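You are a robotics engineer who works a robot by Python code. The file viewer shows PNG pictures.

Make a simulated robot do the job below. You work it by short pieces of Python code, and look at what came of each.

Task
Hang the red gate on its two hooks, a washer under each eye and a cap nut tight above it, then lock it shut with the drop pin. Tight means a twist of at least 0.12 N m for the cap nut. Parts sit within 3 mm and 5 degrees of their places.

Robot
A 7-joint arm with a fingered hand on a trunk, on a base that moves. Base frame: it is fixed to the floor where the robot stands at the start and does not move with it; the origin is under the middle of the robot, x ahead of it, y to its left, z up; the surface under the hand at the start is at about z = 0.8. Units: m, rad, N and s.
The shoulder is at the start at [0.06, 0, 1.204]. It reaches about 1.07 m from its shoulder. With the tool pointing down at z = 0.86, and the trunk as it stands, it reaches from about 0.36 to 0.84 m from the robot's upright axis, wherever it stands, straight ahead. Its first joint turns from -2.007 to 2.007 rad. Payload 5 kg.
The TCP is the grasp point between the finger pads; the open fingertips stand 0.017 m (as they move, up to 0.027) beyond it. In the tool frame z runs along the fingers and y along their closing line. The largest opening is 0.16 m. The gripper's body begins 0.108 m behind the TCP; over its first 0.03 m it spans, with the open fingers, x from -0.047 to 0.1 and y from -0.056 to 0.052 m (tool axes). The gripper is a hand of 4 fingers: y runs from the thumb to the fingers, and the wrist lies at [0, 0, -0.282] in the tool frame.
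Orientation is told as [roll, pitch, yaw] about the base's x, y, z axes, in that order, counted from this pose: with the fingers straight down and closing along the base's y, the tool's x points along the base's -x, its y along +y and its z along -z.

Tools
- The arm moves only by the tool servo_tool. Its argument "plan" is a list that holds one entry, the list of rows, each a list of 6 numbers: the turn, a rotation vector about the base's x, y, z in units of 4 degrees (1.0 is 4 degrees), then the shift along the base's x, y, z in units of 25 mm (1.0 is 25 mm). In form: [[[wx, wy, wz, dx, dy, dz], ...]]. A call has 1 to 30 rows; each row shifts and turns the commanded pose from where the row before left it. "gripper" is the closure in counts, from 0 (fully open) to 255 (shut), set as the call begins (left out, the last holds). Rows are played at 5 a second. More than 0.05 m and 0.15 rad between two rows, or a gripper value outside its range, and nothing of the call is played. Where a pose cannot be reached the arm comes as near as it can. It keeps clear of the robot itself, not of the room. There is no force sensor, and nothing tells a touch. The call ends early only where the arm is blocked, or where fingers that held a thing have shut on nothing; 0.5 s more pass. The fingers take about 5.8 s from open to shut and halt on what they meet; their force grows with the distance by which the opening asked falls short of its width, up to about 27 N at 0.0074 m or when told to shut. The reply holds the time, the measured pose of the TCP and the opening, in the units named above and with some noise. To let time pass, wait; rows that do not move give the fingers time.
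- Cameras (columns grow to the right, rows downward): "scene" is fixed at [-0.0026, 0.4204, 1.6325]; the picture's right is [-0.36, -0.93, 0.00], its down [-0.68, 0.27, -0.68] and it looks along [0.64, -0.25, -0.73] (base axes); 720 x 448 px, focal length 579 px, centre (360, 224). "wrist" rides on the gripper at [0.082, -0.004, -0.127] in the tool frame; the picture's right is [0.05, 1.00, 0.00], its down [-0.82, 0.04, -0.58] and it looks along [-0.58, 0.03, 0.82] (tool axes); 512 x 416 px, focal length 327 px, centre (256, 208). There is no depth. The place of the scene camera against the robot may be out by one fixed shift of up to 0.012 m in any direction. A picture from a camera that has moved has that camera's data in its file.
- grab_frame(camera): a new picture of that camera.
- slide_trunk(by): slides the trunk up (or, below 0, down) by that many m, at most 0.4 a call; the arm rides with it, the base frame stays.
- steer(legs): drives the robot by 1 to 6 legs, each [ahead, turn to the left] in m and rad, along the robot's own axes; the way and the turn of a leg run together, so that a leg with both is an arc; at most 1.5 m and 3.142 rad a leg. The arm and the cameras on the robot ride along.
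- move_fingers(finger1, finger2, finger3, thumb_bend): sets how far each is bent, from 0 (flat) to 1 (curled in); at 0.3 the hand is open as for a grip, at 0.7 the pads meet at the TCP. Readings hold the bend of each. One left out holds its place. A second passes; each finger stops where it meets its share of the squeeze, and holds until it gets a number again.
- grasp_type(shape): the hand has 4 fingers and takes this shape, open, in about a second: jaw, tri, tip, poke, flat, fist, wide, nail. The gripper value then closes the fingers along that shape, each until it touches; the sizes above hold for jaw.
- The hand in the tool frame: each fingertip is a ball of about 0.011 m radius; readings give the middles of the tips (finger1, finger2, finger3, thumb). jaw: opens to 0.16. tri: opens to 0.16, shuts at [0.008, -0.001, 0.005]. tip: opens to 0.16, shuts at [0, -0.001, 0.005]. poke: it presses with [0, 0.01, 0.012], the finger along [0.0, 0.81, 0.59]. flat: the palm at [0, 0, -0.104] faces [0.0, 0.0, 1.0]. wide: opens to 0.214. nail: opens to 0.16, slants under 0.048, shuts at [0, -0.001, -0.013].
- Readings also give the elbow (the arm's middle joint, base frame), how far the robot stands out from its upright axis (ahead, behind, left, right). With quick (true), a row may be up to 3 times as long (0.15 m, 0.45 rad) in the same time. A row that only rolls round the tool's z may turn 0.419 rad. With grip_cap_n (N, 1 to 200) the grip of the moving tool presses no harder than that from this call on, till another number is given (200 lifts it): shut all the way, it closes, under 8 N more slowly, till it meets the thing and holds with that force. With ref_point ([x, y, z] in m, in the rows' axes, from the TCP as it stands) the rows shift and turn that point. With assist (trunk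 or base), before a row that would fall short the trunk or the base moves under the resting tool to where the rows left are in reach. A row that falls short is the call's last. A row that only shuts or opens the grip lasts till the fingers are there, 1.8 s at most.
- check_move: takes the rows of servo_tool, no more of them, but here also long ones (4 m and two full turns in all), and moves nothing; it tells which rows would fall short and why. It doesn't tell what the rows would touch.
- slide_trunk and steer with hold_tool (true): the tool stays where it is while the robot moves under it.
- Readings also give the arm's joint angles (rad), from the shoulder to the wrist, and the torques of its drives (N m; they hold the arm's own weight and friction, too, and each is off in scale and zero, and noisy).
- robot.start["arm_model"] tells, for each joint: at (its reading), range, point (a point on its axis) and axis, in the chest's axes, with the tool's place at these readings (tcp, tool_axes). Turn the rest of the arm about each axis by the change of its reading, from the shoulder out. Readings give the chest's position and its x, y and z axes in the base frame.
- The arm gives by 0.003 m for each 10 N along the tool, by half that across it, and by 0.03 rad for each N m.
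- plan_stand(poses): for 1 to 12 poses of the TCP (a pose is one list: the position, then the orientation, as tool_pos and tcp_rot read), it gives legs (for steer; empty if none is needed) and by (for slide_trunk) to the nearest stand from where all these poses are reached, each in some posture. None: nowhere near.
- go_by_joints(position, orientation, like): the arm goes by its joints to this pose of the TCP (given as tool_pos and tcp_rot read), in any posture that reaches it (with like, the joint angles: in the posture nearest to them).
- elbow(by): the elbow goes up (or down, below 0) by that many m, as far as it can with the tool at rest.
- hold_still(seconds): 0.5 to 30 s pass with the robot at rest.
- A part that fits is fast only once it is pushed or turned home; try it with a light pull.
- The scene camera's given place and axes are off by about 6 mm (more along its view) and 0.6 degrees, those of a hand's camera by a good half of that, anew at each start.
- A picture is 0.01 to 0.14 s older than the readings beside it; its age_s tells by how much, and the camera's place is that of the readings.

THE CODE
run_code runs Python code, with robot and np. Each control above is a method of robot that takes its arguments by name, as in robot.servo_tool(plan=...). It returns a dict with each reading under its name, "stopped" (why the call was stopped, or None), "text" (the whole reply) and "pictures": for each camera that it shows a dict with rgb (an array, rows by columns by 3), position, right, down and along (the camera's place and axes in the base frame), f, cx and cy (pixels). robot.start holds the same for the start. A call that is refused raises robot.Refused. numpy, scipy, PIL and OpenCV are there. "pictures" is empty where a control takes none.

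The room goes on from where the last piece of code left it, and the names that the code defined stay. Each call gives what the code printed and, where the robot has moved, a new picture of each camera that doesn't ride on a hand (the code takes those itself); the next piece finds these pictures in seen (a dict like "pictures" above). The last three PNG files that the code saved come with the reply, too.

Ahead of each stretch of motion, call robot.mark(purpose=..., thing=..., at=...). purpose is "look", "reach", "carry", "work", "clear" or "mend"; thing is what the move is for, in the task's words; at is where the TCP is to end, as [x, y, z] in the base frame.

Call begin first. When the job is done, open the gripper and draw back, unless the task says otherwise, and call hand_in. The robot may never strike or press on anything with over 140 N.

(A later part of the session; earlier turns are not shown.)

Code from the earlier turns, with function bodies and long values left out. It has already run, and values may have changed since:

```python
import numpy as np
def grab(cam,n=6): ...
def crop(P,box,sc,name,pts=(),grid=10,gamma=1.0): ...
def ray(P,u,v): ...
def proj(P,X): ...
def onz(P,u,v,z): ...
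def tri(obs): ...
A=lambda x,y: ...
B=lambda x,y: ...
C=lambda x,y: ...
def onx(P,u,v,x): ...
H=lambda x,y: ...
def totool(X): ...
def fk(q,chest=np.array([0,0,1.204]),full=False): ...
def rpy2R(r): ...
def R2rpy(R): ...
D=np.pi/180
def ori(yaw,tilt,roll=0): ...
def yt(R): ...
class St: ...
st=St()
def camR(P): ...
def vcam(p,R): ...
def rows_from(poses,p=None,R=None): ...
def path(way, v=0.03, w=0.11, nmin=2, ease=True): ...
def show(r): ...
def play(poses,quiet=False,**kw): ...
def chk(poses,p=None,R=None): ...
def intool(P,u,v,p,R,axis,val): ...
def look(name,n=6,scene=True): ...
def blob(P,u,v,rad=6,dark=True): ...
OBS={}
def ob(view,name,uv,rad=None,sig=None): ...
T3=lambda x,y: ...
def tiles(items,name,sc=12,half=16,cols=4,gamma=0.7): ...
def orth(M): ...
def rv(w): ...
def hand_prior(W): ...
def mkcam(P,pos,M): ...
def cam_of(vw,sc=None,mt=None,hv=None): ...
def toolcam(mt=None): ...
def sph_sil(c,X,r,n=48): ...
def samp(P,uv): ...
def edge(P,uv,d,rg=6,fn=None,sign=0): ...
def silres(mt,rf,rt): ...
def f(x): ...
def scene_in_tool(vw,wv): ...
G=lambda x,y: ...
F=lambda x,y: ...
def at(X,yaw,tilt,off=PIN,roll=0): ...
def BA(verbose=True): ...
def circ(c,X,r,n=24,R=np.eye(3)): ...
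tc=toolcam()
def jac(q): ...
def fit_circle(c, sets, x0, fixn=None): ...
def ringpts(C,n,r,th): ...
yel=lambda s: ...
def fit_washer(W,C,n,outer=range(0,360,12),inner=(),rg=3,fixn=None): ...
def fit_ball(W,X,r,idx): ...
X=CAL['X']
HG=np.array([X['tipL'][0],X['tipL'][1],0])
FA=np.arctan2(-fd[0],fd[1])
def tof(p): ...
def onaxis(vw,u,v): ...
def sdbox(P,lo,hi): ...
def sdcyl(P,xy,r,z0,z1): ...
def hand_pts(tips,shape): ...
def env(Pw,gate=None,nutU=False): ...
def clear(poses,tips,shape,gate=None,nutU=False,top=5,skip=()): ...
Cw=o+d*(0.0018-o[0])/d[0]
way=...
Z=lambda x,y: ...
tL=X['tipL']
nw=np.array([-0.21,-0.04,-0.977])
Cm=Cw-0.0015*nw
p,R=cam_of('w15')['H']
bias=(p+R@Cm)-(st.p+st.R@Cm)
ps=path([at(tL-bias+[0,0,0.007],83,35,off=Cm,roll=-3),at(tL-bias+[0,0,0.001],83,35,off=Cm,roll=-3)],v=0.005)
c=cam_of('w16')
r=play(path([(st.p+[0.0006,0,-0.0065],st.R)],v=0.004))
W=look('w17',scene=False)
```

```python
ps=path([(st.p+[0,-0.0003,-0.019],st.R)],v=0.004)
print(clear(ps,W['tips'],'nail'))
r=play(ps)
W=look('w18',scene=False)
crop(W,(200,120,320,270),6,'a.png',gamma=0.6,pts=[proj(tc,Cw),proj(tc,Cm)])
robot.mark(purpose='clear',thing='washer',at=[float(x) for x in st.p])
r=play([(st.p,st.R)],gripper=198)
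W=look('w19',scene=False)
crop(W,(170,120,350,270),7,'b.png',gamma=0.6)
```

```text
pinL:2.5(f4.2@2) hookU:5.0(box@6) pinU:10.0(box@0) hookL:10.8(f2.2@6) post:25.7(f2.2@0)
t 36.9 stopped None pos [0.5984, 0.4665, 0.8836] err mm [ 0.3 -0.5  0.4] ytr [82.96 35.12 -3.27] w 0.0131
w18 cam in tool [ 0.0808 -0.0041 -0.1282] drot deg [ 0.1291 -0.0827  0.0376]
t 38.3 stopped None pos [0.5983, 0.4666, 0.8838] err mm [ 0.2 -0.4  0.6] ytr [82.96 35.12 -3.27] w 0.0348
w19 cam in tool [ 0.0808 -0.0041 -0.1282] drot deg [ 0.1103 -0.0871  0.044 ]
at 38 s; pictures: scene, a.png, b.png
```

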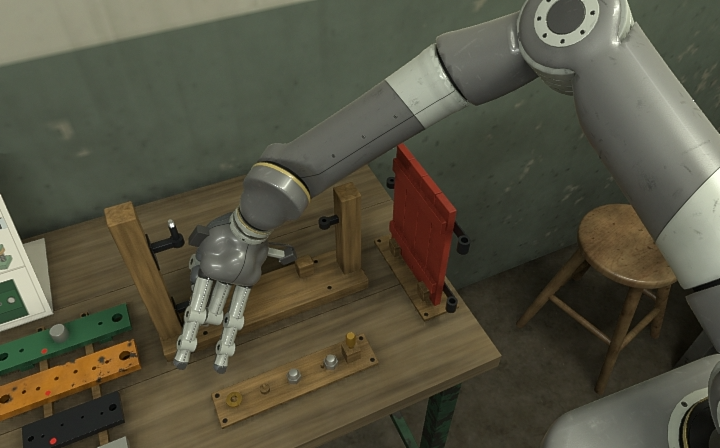

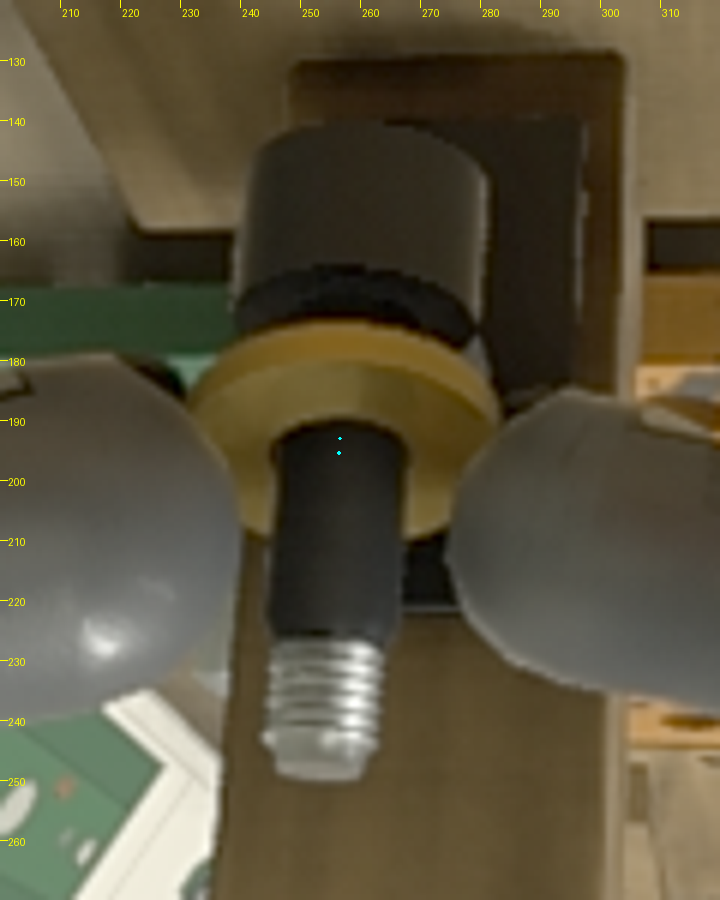

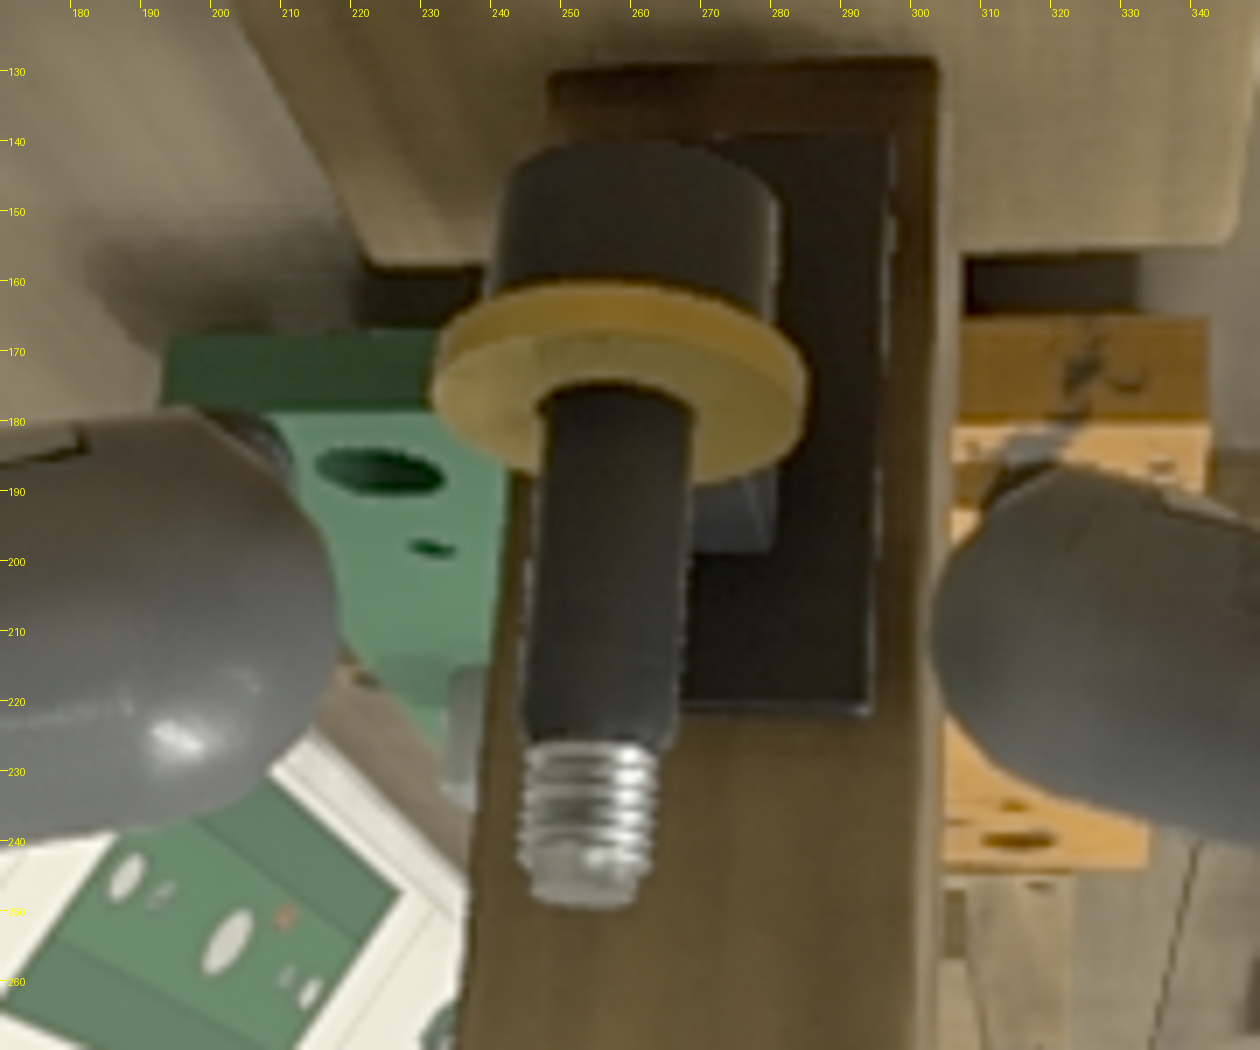

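```python
Z=lambda x,y:(170+x/7,120+y/7)
ob('w19','tipL',Z(583,893),sig=0.4);ob('w19','base_nl',Z(1235,241),sig=0.5)
wa=X['wa1'];tL=X['tipL'];tU=X['tipU'];HG[:2]=tL[:2]
NP=np.array([0,-0.0022,-0.013])
tg=at([wa[0],wa[1]-0.0006,0.8258],74,6,off=NP,roll=-2)
robot.mark(purpose='reach',thing='washer',at=[float(x) for x in tg[0]])
ps=path([(st.p+[-0.003,-0.035,0.012],st.R),at([0.52,0.425,0.90],78,20,off=NP,roll=-2),at([wa[0]+.002,wa[1]-.001,0.855],74,7,off=NP,roll=-2),tg],v=0.017,w=0.08)
print(len(ps),clear(ps,W['tips'],'nail',top=7))
r=play(ps)
W=look('w20',scene=False)
p,R=cam_of('w20')['H']
Cw,nw,pp=fit_washer(W,R.T@(wa-p),R.T@[0,0,1],rg=5)
def washer_off(Cw,nw):
    dd=Cw-np.array([0,0,-0.0133]);fw=np.cross(nw,[0,1,0]);fw/=np.linalg.norm(fw);print('below centres %.1f, along x %.1f, y %.1f'%(-dd@nw*1e3,dd@fw*1e3,Cw[1]*1e3))
washer_off(Cw,nw)
crop(W,(170,130,350,260),7,'a.png',gamma=0.55,pts=pp)
```

```text
16 tray:4.2(f2.2@15) table:10.2(f2.2@15) hookU:13.9(box@0) pinL:14.1(f4.2@0) pinU:18.7(box@0) hookL:19.9(f2.2@0) keeper:21.8(cam@2)
t 41.9 stopped None pos [0.4402, 0.4522, 0.8119] err mm [ 0.8  1.3 -0.9] ytr [73.91  6.07 -1.89] w 0.0353
w20 cam in tool [ 0.0825 -0.0046 -0.1288] drot deg [-0.004  -0.0219 -0.188 ]
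washer in tool [ 0.002  -0.001  -0.0049] n [ 0.0352 -0.0408 -0.9985] rms 0.40
below centres 8.2, along x 2.3, y -1.0
at 42 s; pictures: scene, a.png
```

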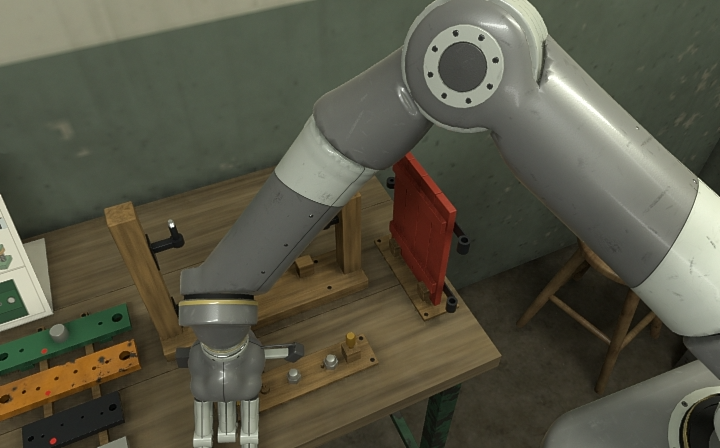

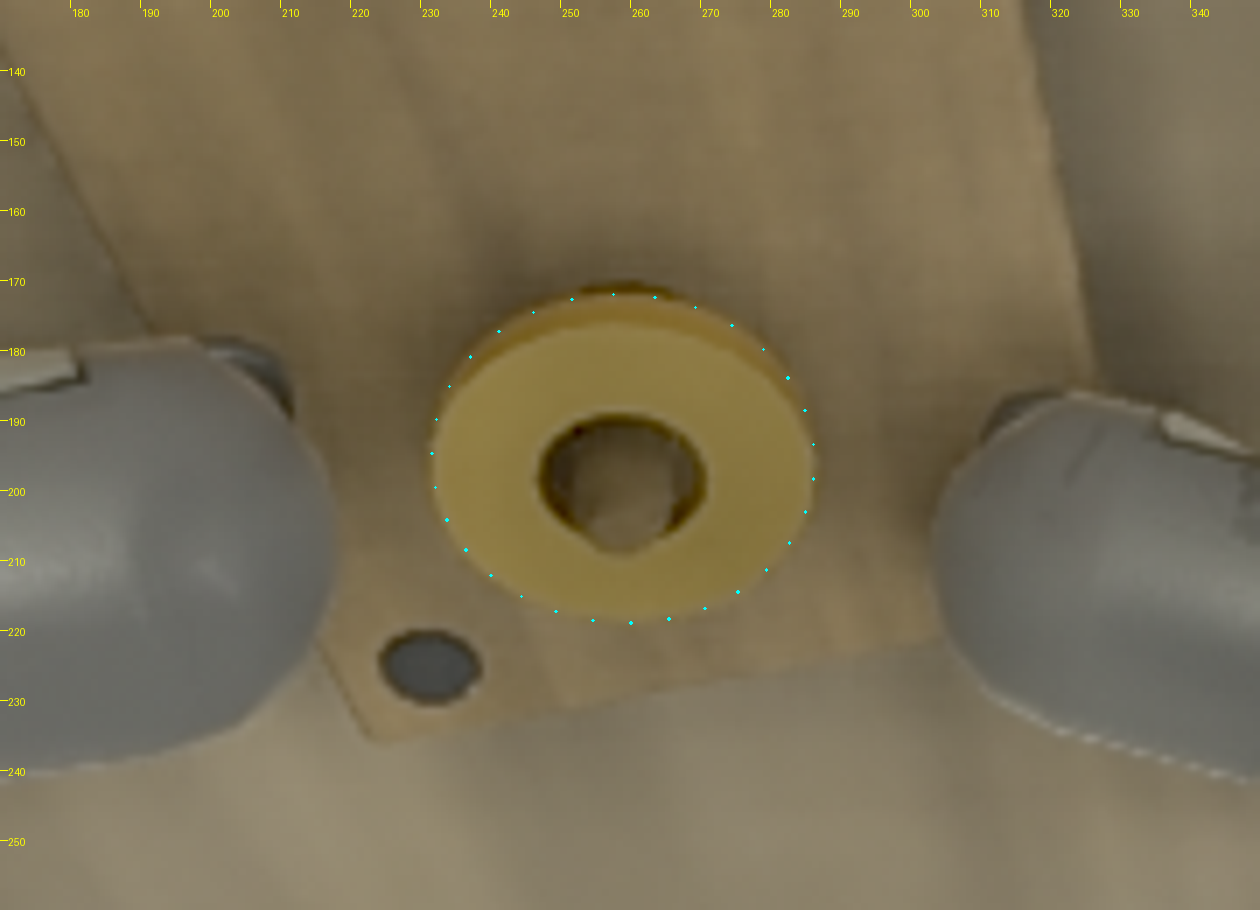

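```python
p1=st.p+st.R@np.array([0.0006,0.0007,0])
r=play([(p1,st.R)]*6+path([(p1+[0,0,0.010],st.R)],v=0.008),gripper=255,grip_cap_n=2)
print(r['fingertips'],r['bend'])
W=look('w21',scene=False)
crop(W,(180,140,340,250),8,'a.png',gamma=0.55,pts=[(256.5,195.5)])
```

```text
t 44.9 stopped None pos [0.4398, 0.4511, 0.8243] err mm [1.2 0.6 1.6] ytr [73.97  6.3  -1.95] w 0.0132
[[0.0308, 0.1164, -0.0067], [-0.0004, 0.0154, -0.0116], [-0.0303, 0.12, -0.0102], [-0.0004, -0.021, -0.0133]] [0.1, 0.73, 0.06, 0.56]
w21 cam in tool [ 0.0813 -0.0028 -0.1273] drot deg [-0.1566  0.1817 -0.0388]
at 45 s; pictures: scene, a.png
```

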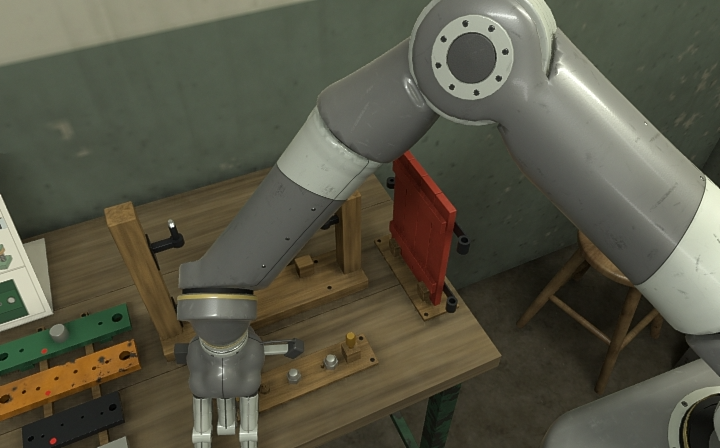

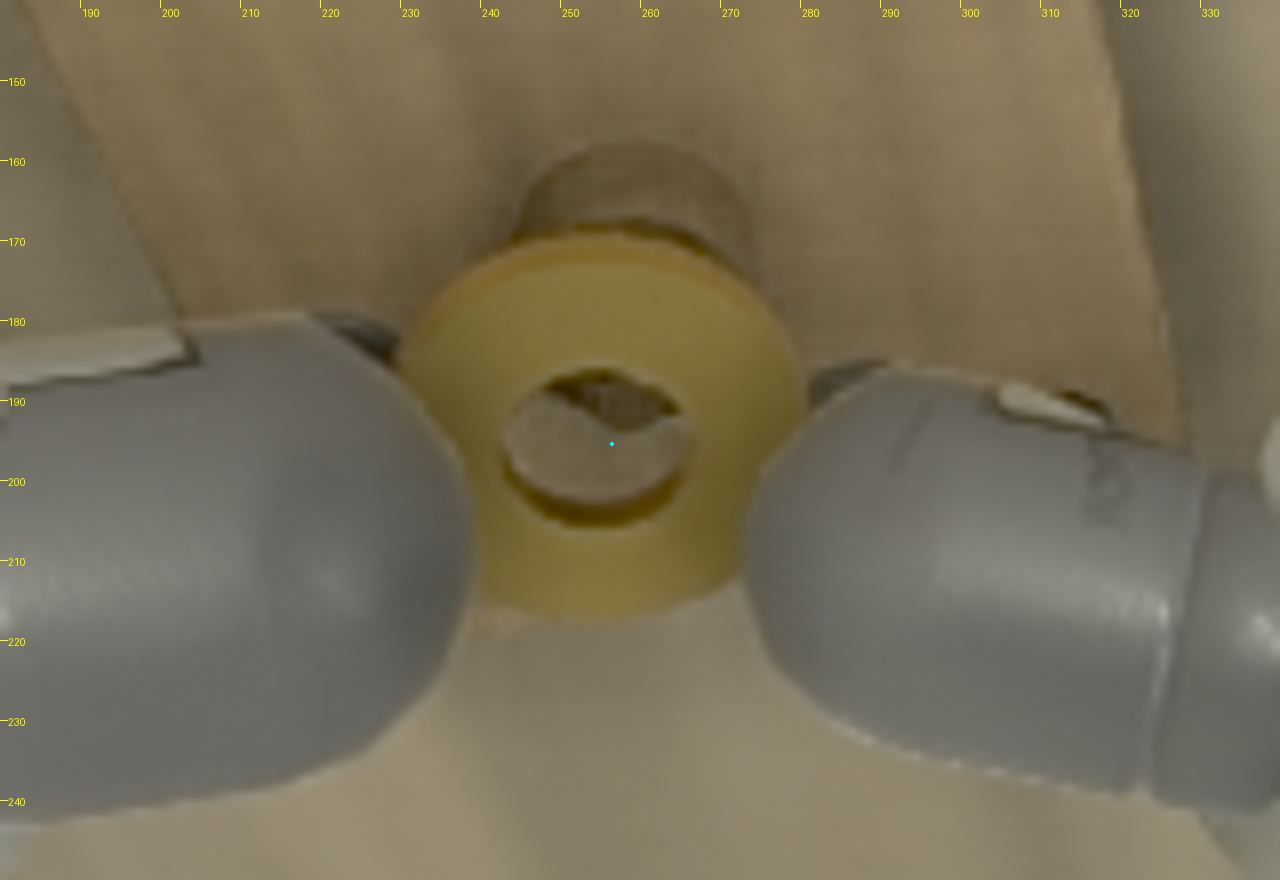

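```python
o,d=ray(toolcam(),254.7,196);Cw=o+d*(-0.0035-o[2])/d[2];print(Cw);Cm=Cw+[0,0,0.0015]
robot.mark(purpose='carry',thing='washer',at=[float(x) for x in at([tU[0],tU[1],1.032],88,5,off=Cm,roll=-2)[0]])
way=[at([0.445,0.447,0.87],75,6,off=Cm,roll=-2),at([0.50,0.435,1.03],82,6,off=Cm,roll=-2),at([0.565,0.445,1.09],87,5,off=Cm,roll=-2),at(tU+[0,-0.0005,0.025],88,5,off=Cm,roll=-2)]
ps=path(way,v=0.024,w=0.07)
print(len(ps),clear(ps,W['tips'],'nail'));print(clear([at([tU[0],tU[1],1.032],88,5,off=Cm,roll=-2)],W['tips'],'nail'));print(chk(ps))
r=play(ps)
print(r['joint angles'],r['chest position'])
W=look('w22')
c=cam_of('w22');tc=toolcam()
crop(W,(150,0,390,240),6,'a.png',gamma=0.6,pts=[proj(c,X[k]) for k in('tipU','tipL','bs_nl','bs_fl','base_nl')]+[proj(tc,Cw)])
```

```text
[ 0.0013 -0.0028 -0.0035]
16 post:23.5(f2.2@15) tray:25.4(f2.2@0) pinU:25.7(f2.2@15) table:26.3(f1.2@0) hookU:45.0(f4.kn@7)
pinU:-0.1(f4.2@0) hookU:10.2(f2.2@0) post:23.0(f2.2@0) pinL:121.6(f2.2@0) hookL:143.8(f2.2@0)
every row is in reach
fingertips at the last pose, as now bent (base frame): [[0.48, 0.44, 1.083], [0.582, 0.465, 1.094], [0.479, 0.499, 1.091], [0.619, 0.464, 1.098]]
t 48.6 stopped None pos [0.5974, 0.4651, 1.0809] err mm [ 0.4  0.1 -1.3] ytr [88.06  4.76 -1.72] w 0.013
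[-0.358, 0.878, 0.665, 1.1, -0.913, 1.461, -2.574] [-0.0004, 0.0009, 1.204]
w22 cam in tool [ 0.0826 -0.0043 -0.1299] drot deg [-0.0448  0.0148 -0.0104]
at 49 s; pictures: scene, a.png
```

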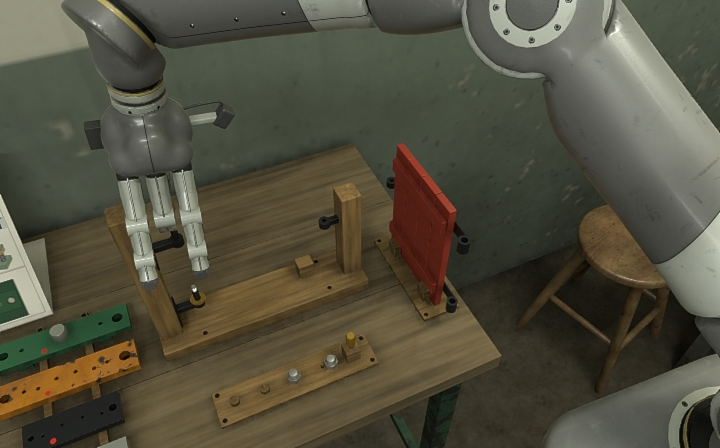

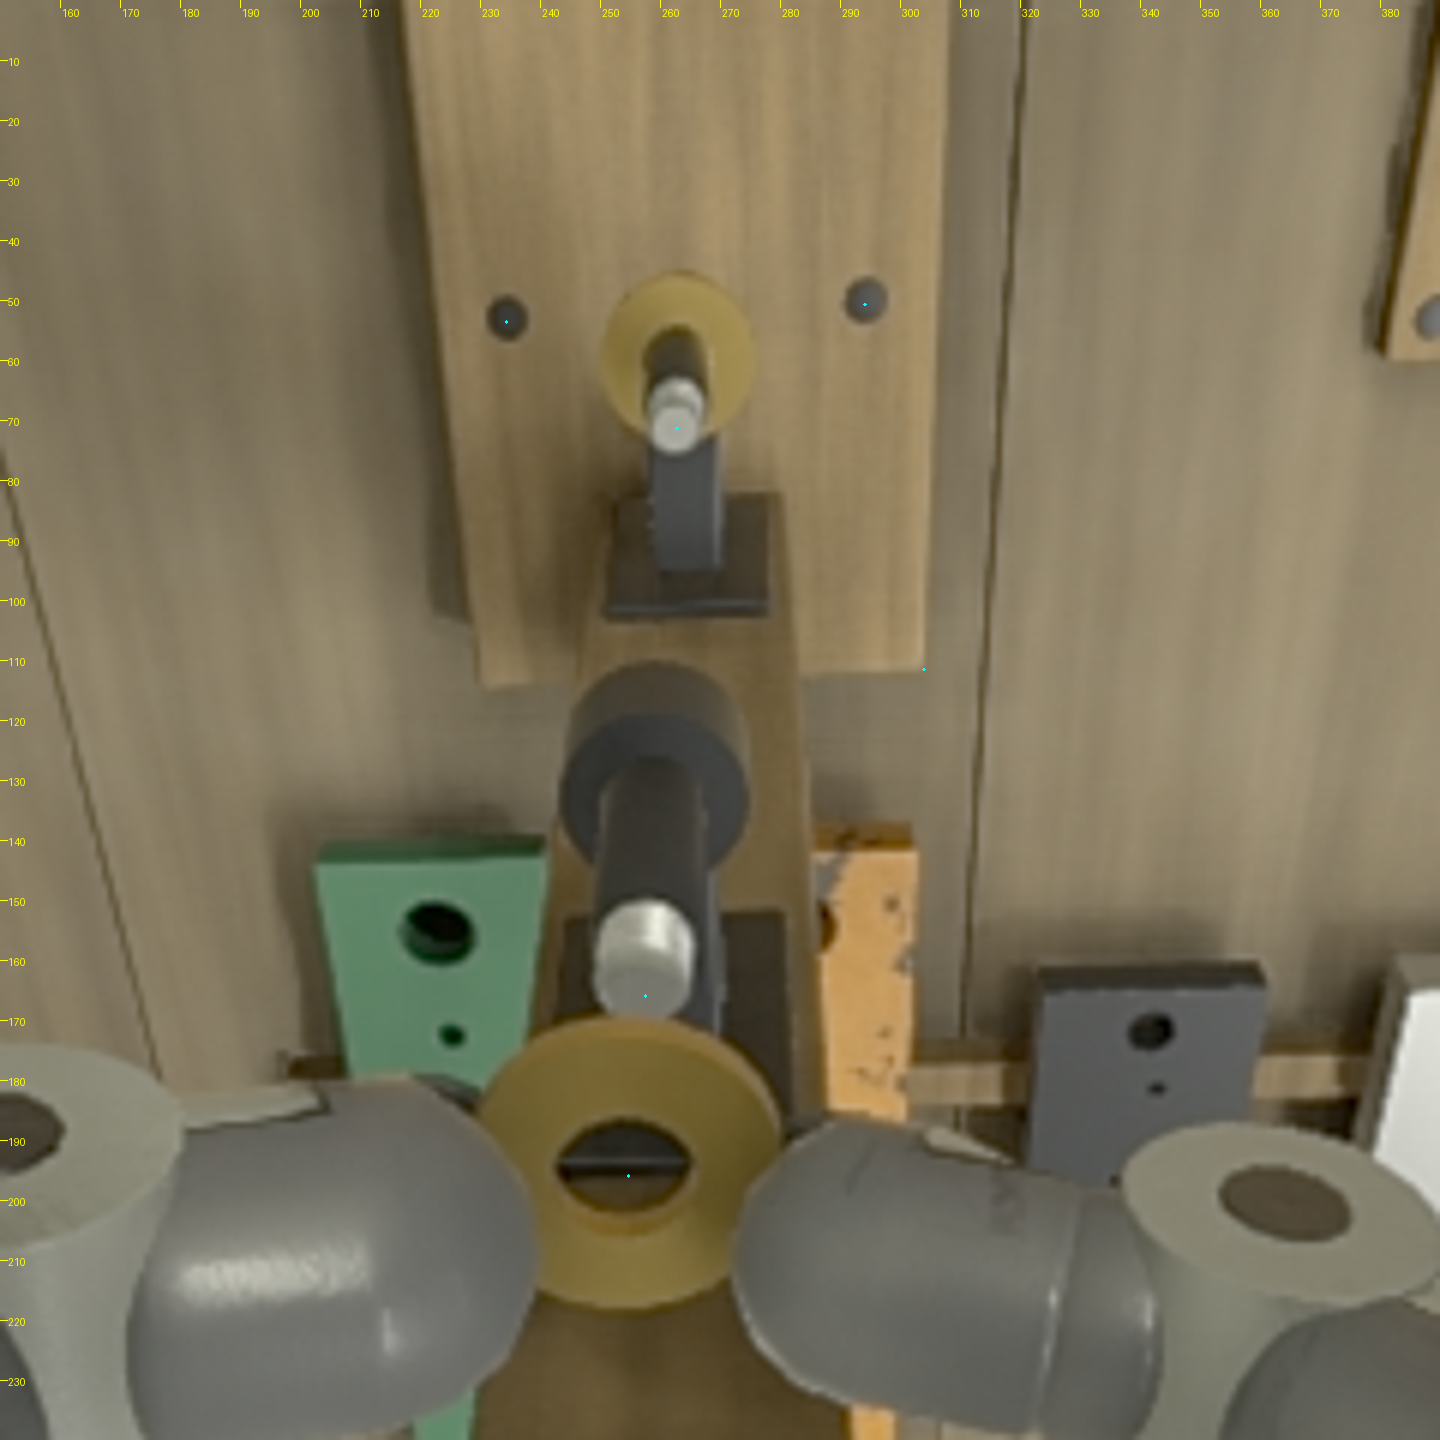

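```python
Z=lambda x,y:(150+x/6,y/6)
ob('w22','bs_nl',Z(865,301),7);ob('w22','bs_fl',Z(507,318),7);ob('w22','tipL',Z(675,430),sig=0.3);ob('w22','tipU',Z(642,991),sig=0.4);ob('w22','base_nl',Z(923,671),sig=0.4)
BA(['tipL','tipU']);tL=X['tipL'];tU=X['tipU'];HG[:2]=tL[:2];tc=toolcam()
o,d=ray(tc,254.1,196.3);Cw=o+d*(-0.0035-o[2])/d[2];Cm=Cw+[0,0,0.0015]
p,R=cam_of('w22')['H'];bias=(p+R@Cm)-(st.p+st.R@Cm);print('washer now rel tip',(p+R@Cm-tU)*1e3,'bias',bias*1e3)
r=play(path([at(tU-bias+[0,0,0.01],88,5,off=Cm,roll=-2),at(tU-bias+[0,0,0.001],88,5,off=Cm,roll=-2)],v=0.006))
W=look('w23',scene=False)
crop(W,(200,120,320,240),9,'a.png',gamma=0.6,pts=[proj(tc,Cw),proj(tc,Cm)])
```

```text
cost 32.6 n 153 scene [ 2.36 -7.2   7.76  0.12  0.2   0.34] mount [-1.24 -2.21  2.27 -0.04  0.14  0.12]
w19 [-0.02 -0.34 -0.83 -0.01 -0.    0.01] hand-cmd mm [ 0.5 -0.6  0.4]
w2 [-0.6   0.49  0.1   0.11  0.01  0.03] hand-cmd mm [-0.4  0.2 -0.9]
w22 [-0.25  0.15  0.2   0.01  0.   -0.01] hand-cmd mm [ 0.3 -0.3  0.1]
w3 [ 1.13 -0.32  0.16  0.03  0.02  0.01] hand-cmd mm [ 0.6 -0.  -0.1]
w4 [-0.43 -0.14 -0.04  0.02  0.   -0.03] hand-cmd mm [-0.7 -1.5  3.4]
w7 [ 0.51 -0.36 -0.21 -0.12 -0.05 -0.04] hand-cmd mm [ 0.1 -0.1  1.1]
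tipL [0.5997 0.4639 0.909 ] [0.5 0.6 0.5] s0:0.1 w1:0.6 w2:0.2 w3:0.1 w15:0.1 w19:0.0 w22:0.4
tipU [0.5997 0.4639 1.0591] [0.5 0.6 0.5] s0:0.1 w1:0.3 w2:0.2 w22:0.2
washer now rel tip [ 0.5147 -0.6222 25.1919] bias [ 0.339  -0.3134  0.0461]
t 50.1 stopped None pos [0.5971, 0.4666, 1.0577] err mm [ 0.6  1.  -0.3] ytr [88.12  4.81 -1.78] w 0.013
w23 cam in tool [ 0.0812 -0.0035 -0.1276] drot deg [0.0358 0.0669 0.0559]
at 50 s; pictures: scene, a.png
```

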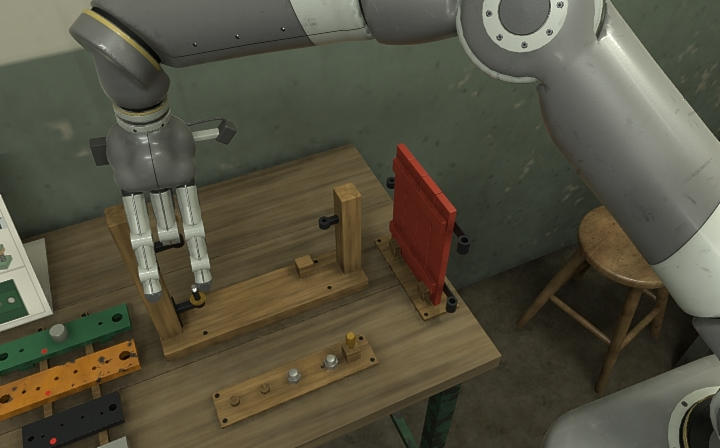

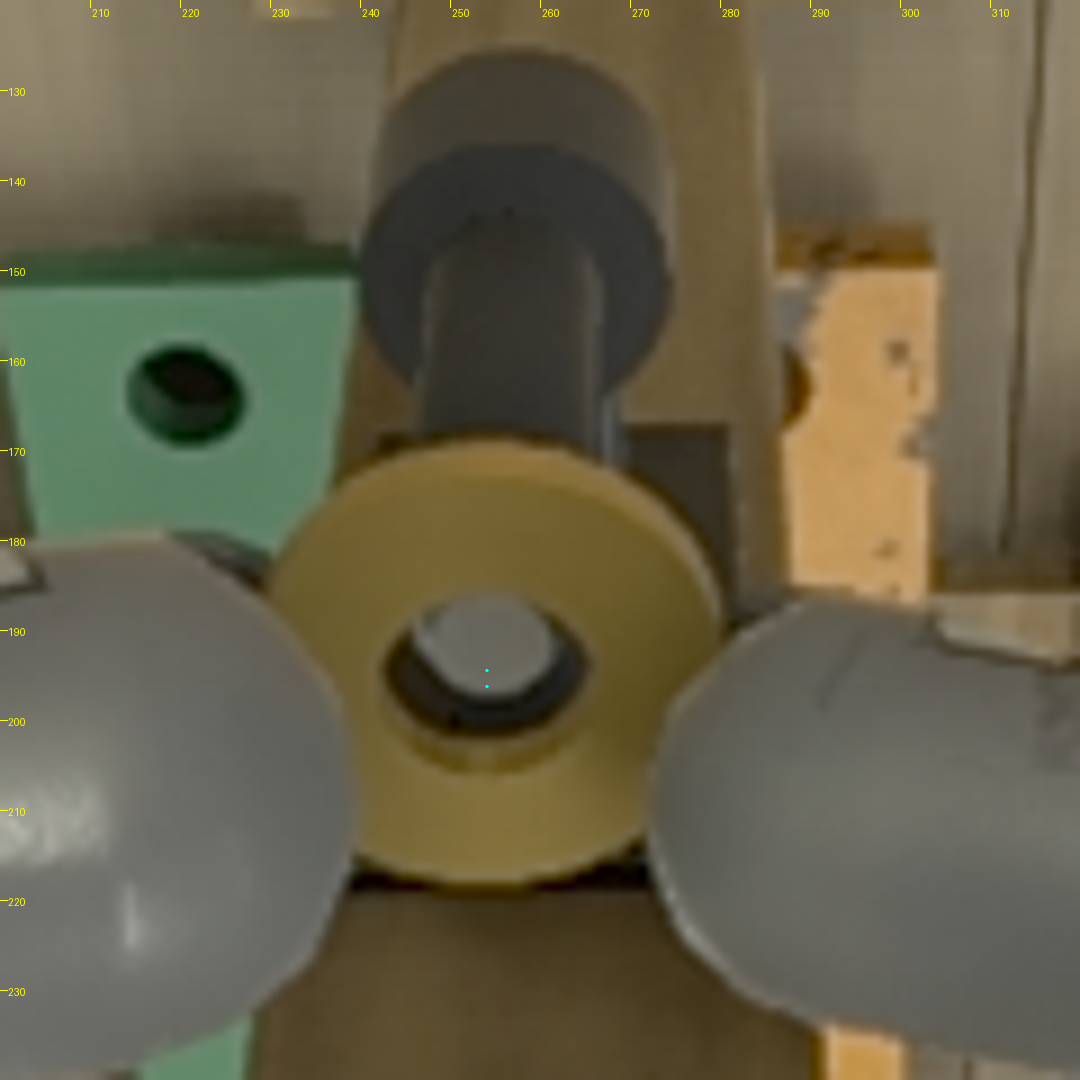

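```python
r=play(path([(st.p+[0,-0.0004,-0.004],st.R),(st.p+[0,-0.0004,-0.0275],st.R)],v=0.0045))
W=look('w24',scene=False)
crop(W,(200,120,320,270),6,'a.png',gamma=0.6,pts=[proj(tc,Cw),proj(tc,Cm)])
g=yel(samp(W,[(254,180),(240,190),(270,190)]));print(g)
if g.min()>35:
    robot.mark(purpose='clear',thing='washer',at=[float(x) for x in st.p])
    r=play([(st.p,st.R)],gripper=198)
    W=look('w25',scene=False)
    crop(W,(170,60,350,270),6,'b.png',gamma=0.6)
def tipsfor(shape,w,outer=0.05):
    z=(0.006,0.004) if shape!='nail' else (-0.012,-0.014)
    yo,zo=np.interp(outer,[0,.05,.2],[.125,.119,.102]),np.interp(outer,[0,.05,.2],[-.015,-.0095,.002])
    if shape=='jaw': yo,zo=w/2+.011,z[0]
    return np.array([[.03,yo,zo],[0,w/2+.011,z[0]],[-.03,yo,zo],[0,-w/2-.013,z[1]]])
for shape,off in(('tip',[0,0,.005]),('nail',[0,0,-.013])):
  for tilt in(42,50):
    print(shape,tilt)
    for yaw in(50,60,70,80,130,140,150,160):
        print('  ',yaw,clear([at([tL[0],tL[1],0.908],yaw,tilt,off=np.array(off))],tipsfor(shape,0.028),shape,gate=130,top=4,skip=('pinL','eyeL','hookL')))
```

```text
t 52.0 stopped None pos [0.5969, 0.4665, 1.031] err mm [0.4 1.3 0.5] ytr [88.12  4.81 -1.78] w 0.0129
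w24 cam in tool [ 0.0833 -0.0044 -0.1289] drot deg [-0.1241  0.1231 -0.0117]
[37.2333 23.6833 26.925 ]
tip 42
   50 gate:-18.9(f3.1@0) strap:-1.2(f2.2@0) post:7.8(f2.2@0) eyeU:26.1(box@0)
   60 gate:-17.8(f3.2@0) strap:1.1(f2.2@0) post:11.5(f2.2@0) eyeU:26.1(box@0)
   70 gate:-3.0(f3.2@0) strap:4.2(f2.2@0) post:15.5(f2.2@0) eyeU:26.1(box@0)
   80 gate:2.2(f2.2@0) strap:7.7(f2.2@0) post:19.8(f2.2@0) eyeU:26.1(box@0)
   130 strap:6.6(f4.2@0) post:8.8(f4.2@0) gate:22.8(f2.2@0) eyeU:26.1(box@0)
   140 post:4.8(f4.2@0) strap:6.1(f4.2@0) eyeU:26.1(box@0) gate:27.0(f2.2@0)
   150 post:1.7(f4.2@0) strap:6.0(f4.2@0) gate:25.0(f4.2@0) eyeU:26.1(box@0)
   160 post:-1.4(f4.2@0) strap:5.3(f4.2@0) gate:20.6(f4.2@0) eyeU:26.1(box@0)
tip 50
   50 gate:-18.9(f3.2@0) strap:-1.2(f2.2@0) post:8.0(f2.2@0) eyeU:44.7(body@0)
   60 gate:-17.6(f3.2@0) strap:1.1(f2.2@0) post:11.4(f2.2@0) eyeU:44.7(body@0)
   70 gate:-1.8(f2.kn@0) strap:4.2(f2.2@0) post:15.4(f2.2@0) eyeU:44.7(body@0)
   80 gate:2.3(f2.2@0) strap:7.7(f2.2@0) post:19.7(f2.2@0) postR:35.5(wrist@0)
   130 strap:6.6(f4.2@0) post:8.9(f4.2@0) gate:22.7(f2.2@0) eyeU:44.7(body@0)
   140 post:4.9(f4.2@0) strap:6.1(f4.2@0) gate:26.9(f2.2@0) eyeU:44.7(body@0)
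   150 post:1.8(f4.2@0) strap:6.0(f4.2@0) gate:25.1(f4.2@0) eyeU:44.7(body@0)
   160 post:-1.0(f4.2@0) strap:5.3(f4.2@0) gate:20.6(f4.2@0) eyeU:44.7(body@0)
nail 42
   50 gate:-19.3(f3.0@0) strap:-1.2(f2.2@0) post:6.2(f2.2@0) eyeU:14.1(box@0)
   60 gate:-18.9(f3.2@0) strap:1.1(f2.2@0) post:11.3(f2.2@0) eyeU:14.1(box@0)
   70 gate:-14.6(f3.2@0) strap:4.2(f2.2@0) eyeU:14.1(box@0) post:15.5(f2.2@0)
   80 gate:-0.5(f2.2@0) strap:7.7(f2.2@0) eyeU:14.1(box@0) hookU:18.7(body@0)
   130 strap:6.6(f4.2@0) post:8.7(f4.2@0) eyeU:14.1(box@0) hookU:18.7(body@0)
   140 post:3.4(f4.2@0) strap:6.1(f4.2@0) eyeU:14.1(box@0) hookU:18.7(body@0)
   150 post:-2.6(f4.2@0) strap:6.0(f4.2@0) eyeU:14.1(box@0) hookU:18.7(body@0)
   160 post:-9.2(f4.2@0) strap:5.3(f4.2@0) eyeU:14.1(box@0) hookU:18.7(body@0)
nail 50
   50 gate:-18.6(f3.1@0) strap:-1.2(f2.2@0) post:6.5(f2.2@0) eyeU:31.3(box@0)
   60 gate:-18.5(f3.2@0) strap:1.1(f2.2@0) post:11.3(f2.2@0) eyeU:31.3(box@0)
   70 gate:-12.0(f3.2@0) strap:4.2(f2.2@0) post:15.4(f2.2@0) eyeU:31.3(box@0)
   80 gate:-0.0(f2.2@0) strap:7.7(f2.2@0) post:19.7(f2.2@0) postR:30.9(wrist@0)
   130 strap:6.6(f4.2@0) post:8.9(f4.2@0) gate:22.7(f2.2@0) eyeU:31.3(box@0)
   140 post:3.8(f4.2@0) strap:6.1(f4.2@0) gate:26.9(f2.2@0) eyeU:31.3(box@0)
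   150 post:-2.0(f4.2@0) strap:6.0(f4.2@0) gate:25.1(f4.2@0) eyeU:31.3(box@0)
   160 post:-8.4(f4.2@0) strap:5.3(f4.2@0) gate:20.6(f4.2@0) eyeU:31.3(box@0)
at 52 s; pictures: scene, a.png
```

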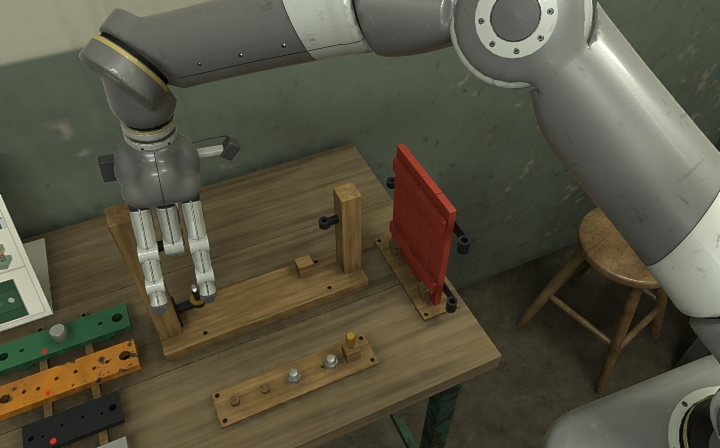

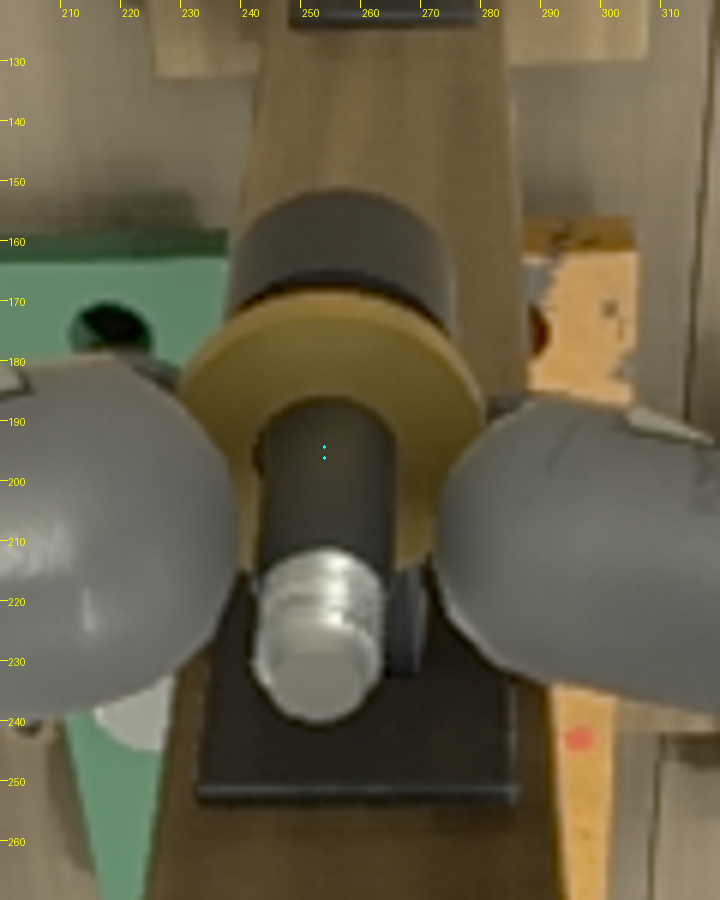

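```python
robot.mark(purpose='clear',thing='washer',at=[float(x) for x in st.p])
r=play([(st.p,st.R)],gripper=198)
W=look('w25',scene=False)
crop(W,(170,60,350,270),5,'b.png',gamma=0.6)
s0=cam_of('s0')
for n in('eyeU','eyeL','g_nl','g_nr','g_fl','g_fr'): print(n,X[n])
gd=(X['g_fl']+X['g_fr'])/2-X['eyeU'];GA=np.arctan2(gd[1],gd[0]);print('gate yaw',GA/D)
G0=np.r_[(X['eyeU'][:2]+X['eyeL'][:2])/2,0];RG=rv([0,0,GA])
def ingate(c,uv,y): return intool(c,*uv,G0,RG,1,y)
for n,uv,y in[('ledge near top',A(1065,655),.012),('ledge near bot',A(1055,735),.012),('ledge far top',A(721,203),.012),('ledge far bot',A(720,280),.012),('gate near bot',A(1017,1230),.006),('latch top',A(712,352),0),('strap top',A(1185,688),-.008),('strap bot',A(1165,737),-.006),('lowledge top',A(1000,1082),.012)]:
    print(n,ingate(s0,uv,y))
w1c=cam_of('w1');print('ledge tri',(tri([(s0,*A(1065,655)),(w1c,*T3(272,55))])[0]-G0)@RG,(tri([(s0,*A(1055,735)),(w1c,*T3(311,33))])[0]-G0)@RG)
w0c=cam_of('w0')
for uv in(C(221,461),C(216,661),C(212,830)): print('bolt',(onz(w0c,*uv,1.005)-G0)@RG)
pts=[];pw=[]
for e in('eyeU','eyeL'):
    for c,L in((s0,pts),(w0c,pw)): L+=list(circ(c,X[e],0.0105))+list(circ(c,X[e],0.006,12))+list(circ(c,X[e]-[0,0,0.022],0.0105))
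tiles([('s0',(464,244),20,pts),('s0',(452,304),20,pts),('w0',(290,33),20,pw),('w0',(282,20),20,pw)],'a.png',sc=10,half=20)
w22c=cam_of('w22');w2c=cam_of('w2');w3c=cam_of('w3')
print('black',tri([(w22c,150+1265/6,986/6),(s0,*B(149,1150))]),'grey',tri([(w22c,150+1408/6,990/6),(w2c,*T3(1241,548))]))
```

```text
t 53.7 stopped None pos [0.597, 0.4665, 1.031] err mm [0.5 1.3 0.5] ytr [88.12  4.81 -1.78] w 0.0355
w25 cam in tool [ 0.0833 -0.0044 -0.1289] drot deg [-0.1305  0.121  -0.0228]
eyeU [0.4559 0.0799 1.0161]
eyeL [0.4553 0.0799 0.8673]
g_nl [0.4919 0.0876 1.0408]
g_nr [0.4931 0.0766 1.0407]
g_fl [0.6558 0.0992 1.0433]
g_fr [0.6572 0.0872 1.0424]
gate yaw 3.802899387079818
ledge near top [0.0419 0.012  1.0155]
ledge near bot [0.0412 0.012  0.991 ]
ledge far top [0.2014 0.012  1.015 ]
ledge far bot [0.1999 0.012  0.9921]
gate near bot [0.034  0.006  0.8122]
latch top [0.2236 0.     0.944 ]
strap top [ 0.0258 -0.008   1.0121]
strap bot [ 0.0269 -0.006   0.9965]
lowledge top [0.0419 0.012  0.8665]
ledge tri [0.0409 0.0129 1.017 ] [0.0399 0.0131 0.9929]
bolt [ 0.0529 -0.0094  1.005 ]
bolt [ 0.0963 -0.0093  1.005 ]
bolt [ 0.1383 -0.0093  1.005 ]
black (array([0.4652, 0.6075, 0.8207]), [array([ 0.5, -0.9]), array([-0.9, -0.2])]) grey (array([0.4346, 0.6075, 0.8245]), [array([0.4, 0.6]), array([-0.7, -0.3])])
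at 54 s; pictures: scene, b.png, a.png
```

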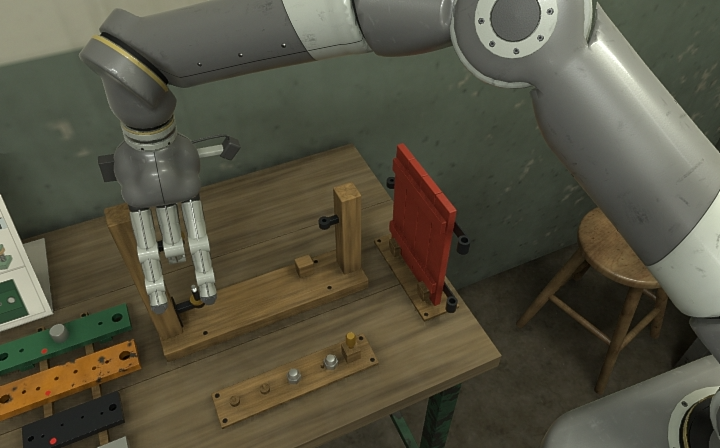

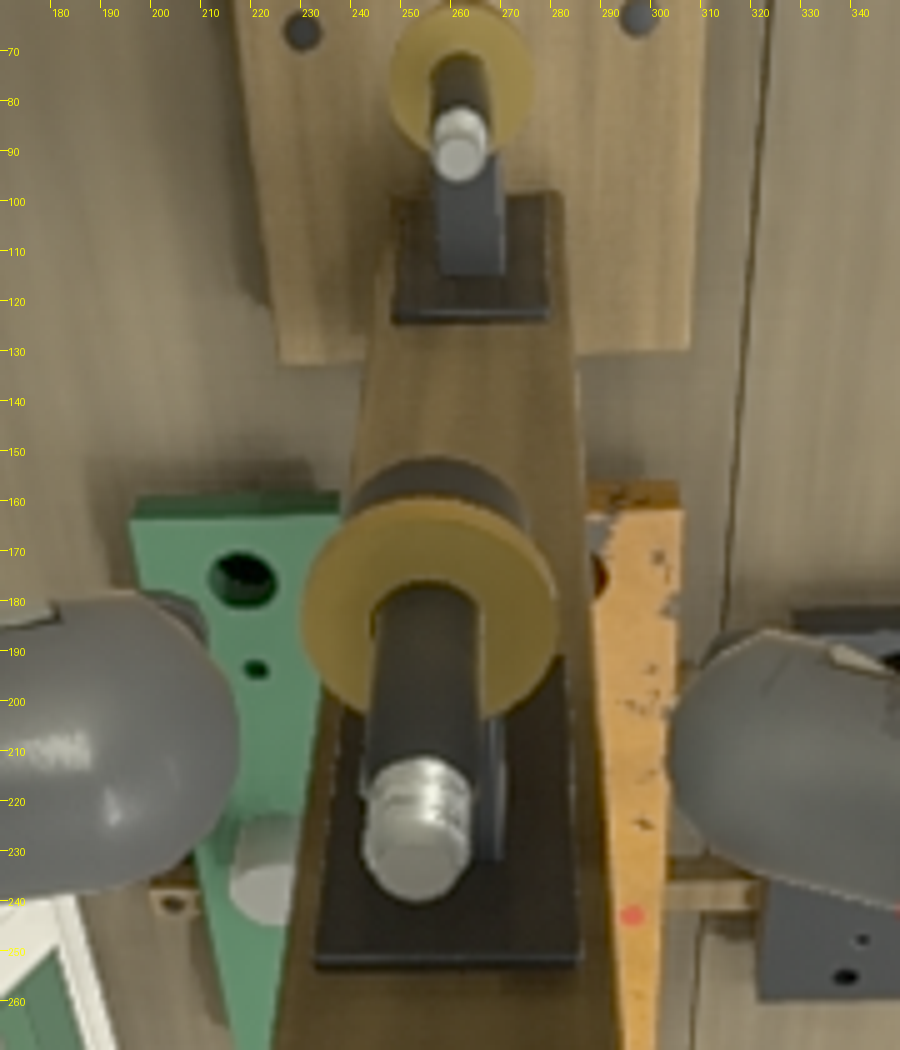

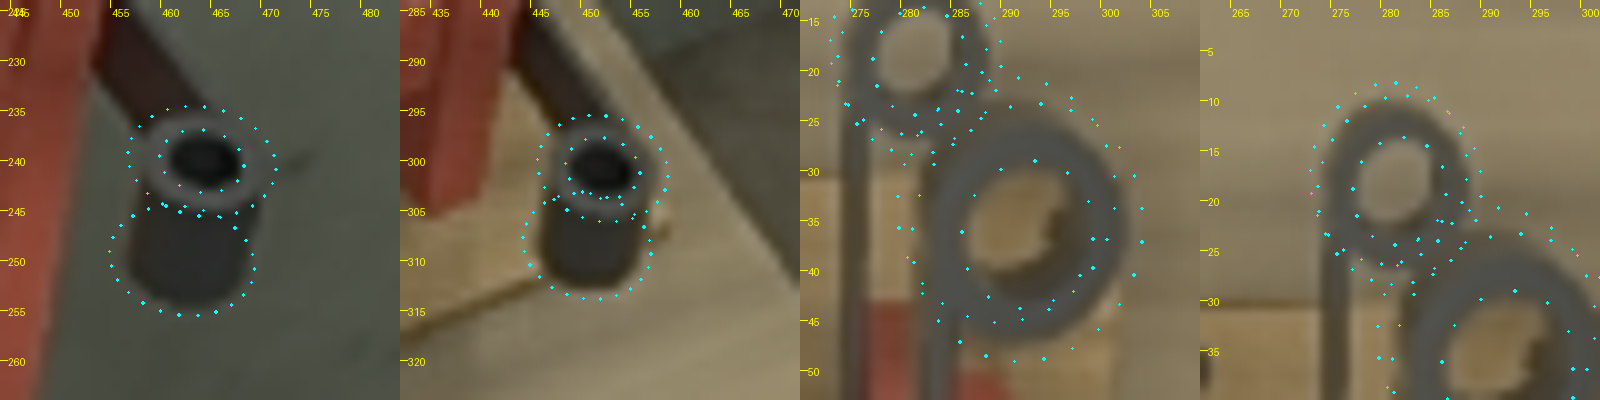

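```python
GR=0.110
GP=np.array([0,0,0.005])
gp=G0+RG@[GR,0,0.980]
grasp=at(gp,GA/D,0,off=GP,roll=3)
def hang(gam,dz,roll=3):
    yaw=270+FA/D-gam
    return at(HG+[GR*np.cos(yaw*D),GR*np.sin(yaw*D),0.980+dz],yaw,0,off=GP,roll=roll)
pre=[(st.p+[0,-0.02,0.06],st.R),at([0.575,0.25,1.13],40,2,off=GP),(grasp[0]+[0,0,0.1],grasp[1]),grasp,(grasp[0]+[0,0,0.07],grasp[1]),at([0.47,0.13,1.07],20,0,off=GP,roll=3),at([0.47,0.3,1.07],80,0,off=GP,roll=3)]
for gam in(134,):
    print(chk(pre+[hang(gam,0.072),hang(gam,0.032)]))
```

```text
would fall short: row 8, 9 (row 8: joint 7 at its end (1 is at the shoulder); short by 0.053 m and 0.244 rad; another posture of the arm reaches the last pose; with assist the robot looks for a place from which the rows are in reach)
fingertips at the last pose, as now bent (base frame): [[0.46, 0.422, 1.039], [0.499, 0.515, 1.031], [0.417, 0.465, 1.033], [0.537, 0.56, 1.03]]
at 54 s; pictures: scene
```

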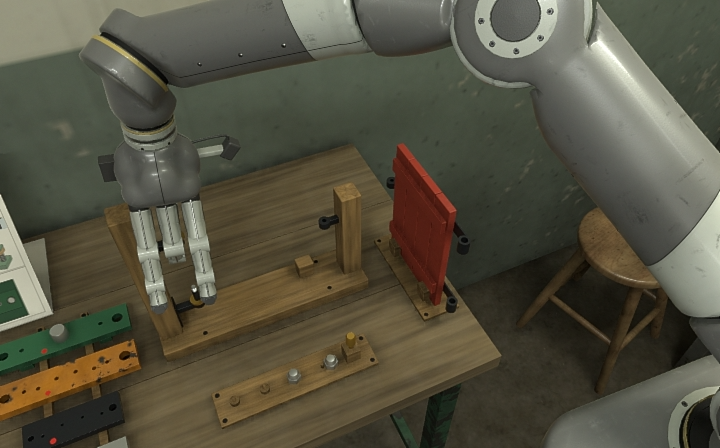

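```python
GZ=0.974
gp=G0+RG@[GR,0,GZ]
GYAW=GA/D-180
grasp=at(gp,GYAW,0,off=GP,roll=3)
def hang(gam,dz,roll=3):
    a=270+FA/D-gam
    return at(HG+[GR*np.cos(a*D),GR*np.sin(a*D),GZ+dz],a-180,0,off=GP,roll=roll)
pre=[(st.p+[0,-0.02,0.06],st.R),at([0.58,0.33,1.14],0,2,off=GP),at([0.57,0.2,1.14],-90,2,off=GP),(grasp[0]+[0,0,0.1],grasp[1]),grasp,(grasp[0]+[0,0,0.07],grasp[1]),at([0.47,0.13,1.07],-160,0,off=GP,roll=3),at([0.47,0.3,1.07],-100,0,off=GP,roll=3)]
NP=np.array([0,-0.002,-0.013])
post=[hang(134,0.072),hang(134,0.032),hang(134,0.14),at([0.45,0.38,1.1],30,10),at([0.447,0.354,0.822],70,40,off=NP),at([0.58,0.40,0.93],110,42,off=NP)]+[at([0.6,0.464,0.915],y,42,off=NP) for y in(125,142,110,80,110,142)]
print(chk(pre+post))
print(chk(pre+post+[at([0.58,0.40,0.93],110,42,off=NP),at([0.45,0.3,0.822],70,10,off=NP),at([0.55,0.4,1.1],100,20,off=NP)]+[at([0.6,0.464,1.065],y,25,off=NP) for y in(110,120,130,140,150)]))
```

```text
every row is in reach
fingertips at the last pose, as now bent (base frame): [[0.541, 0.351, 0.897], [0.581, 0.441, 0.915], [0.507, 0.385, 0.933], [0.619, 0.487, 0.916]]
every row is in reach
fingertips at the last pose, as now bent (base frame): [[0.561, 0.341, 1.055], [0.585, 0.439, 1.065], [0.515, 0.375, 1.075], [0.615, 0.489, 1.067]]
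at 54 s; pictures: scene
```

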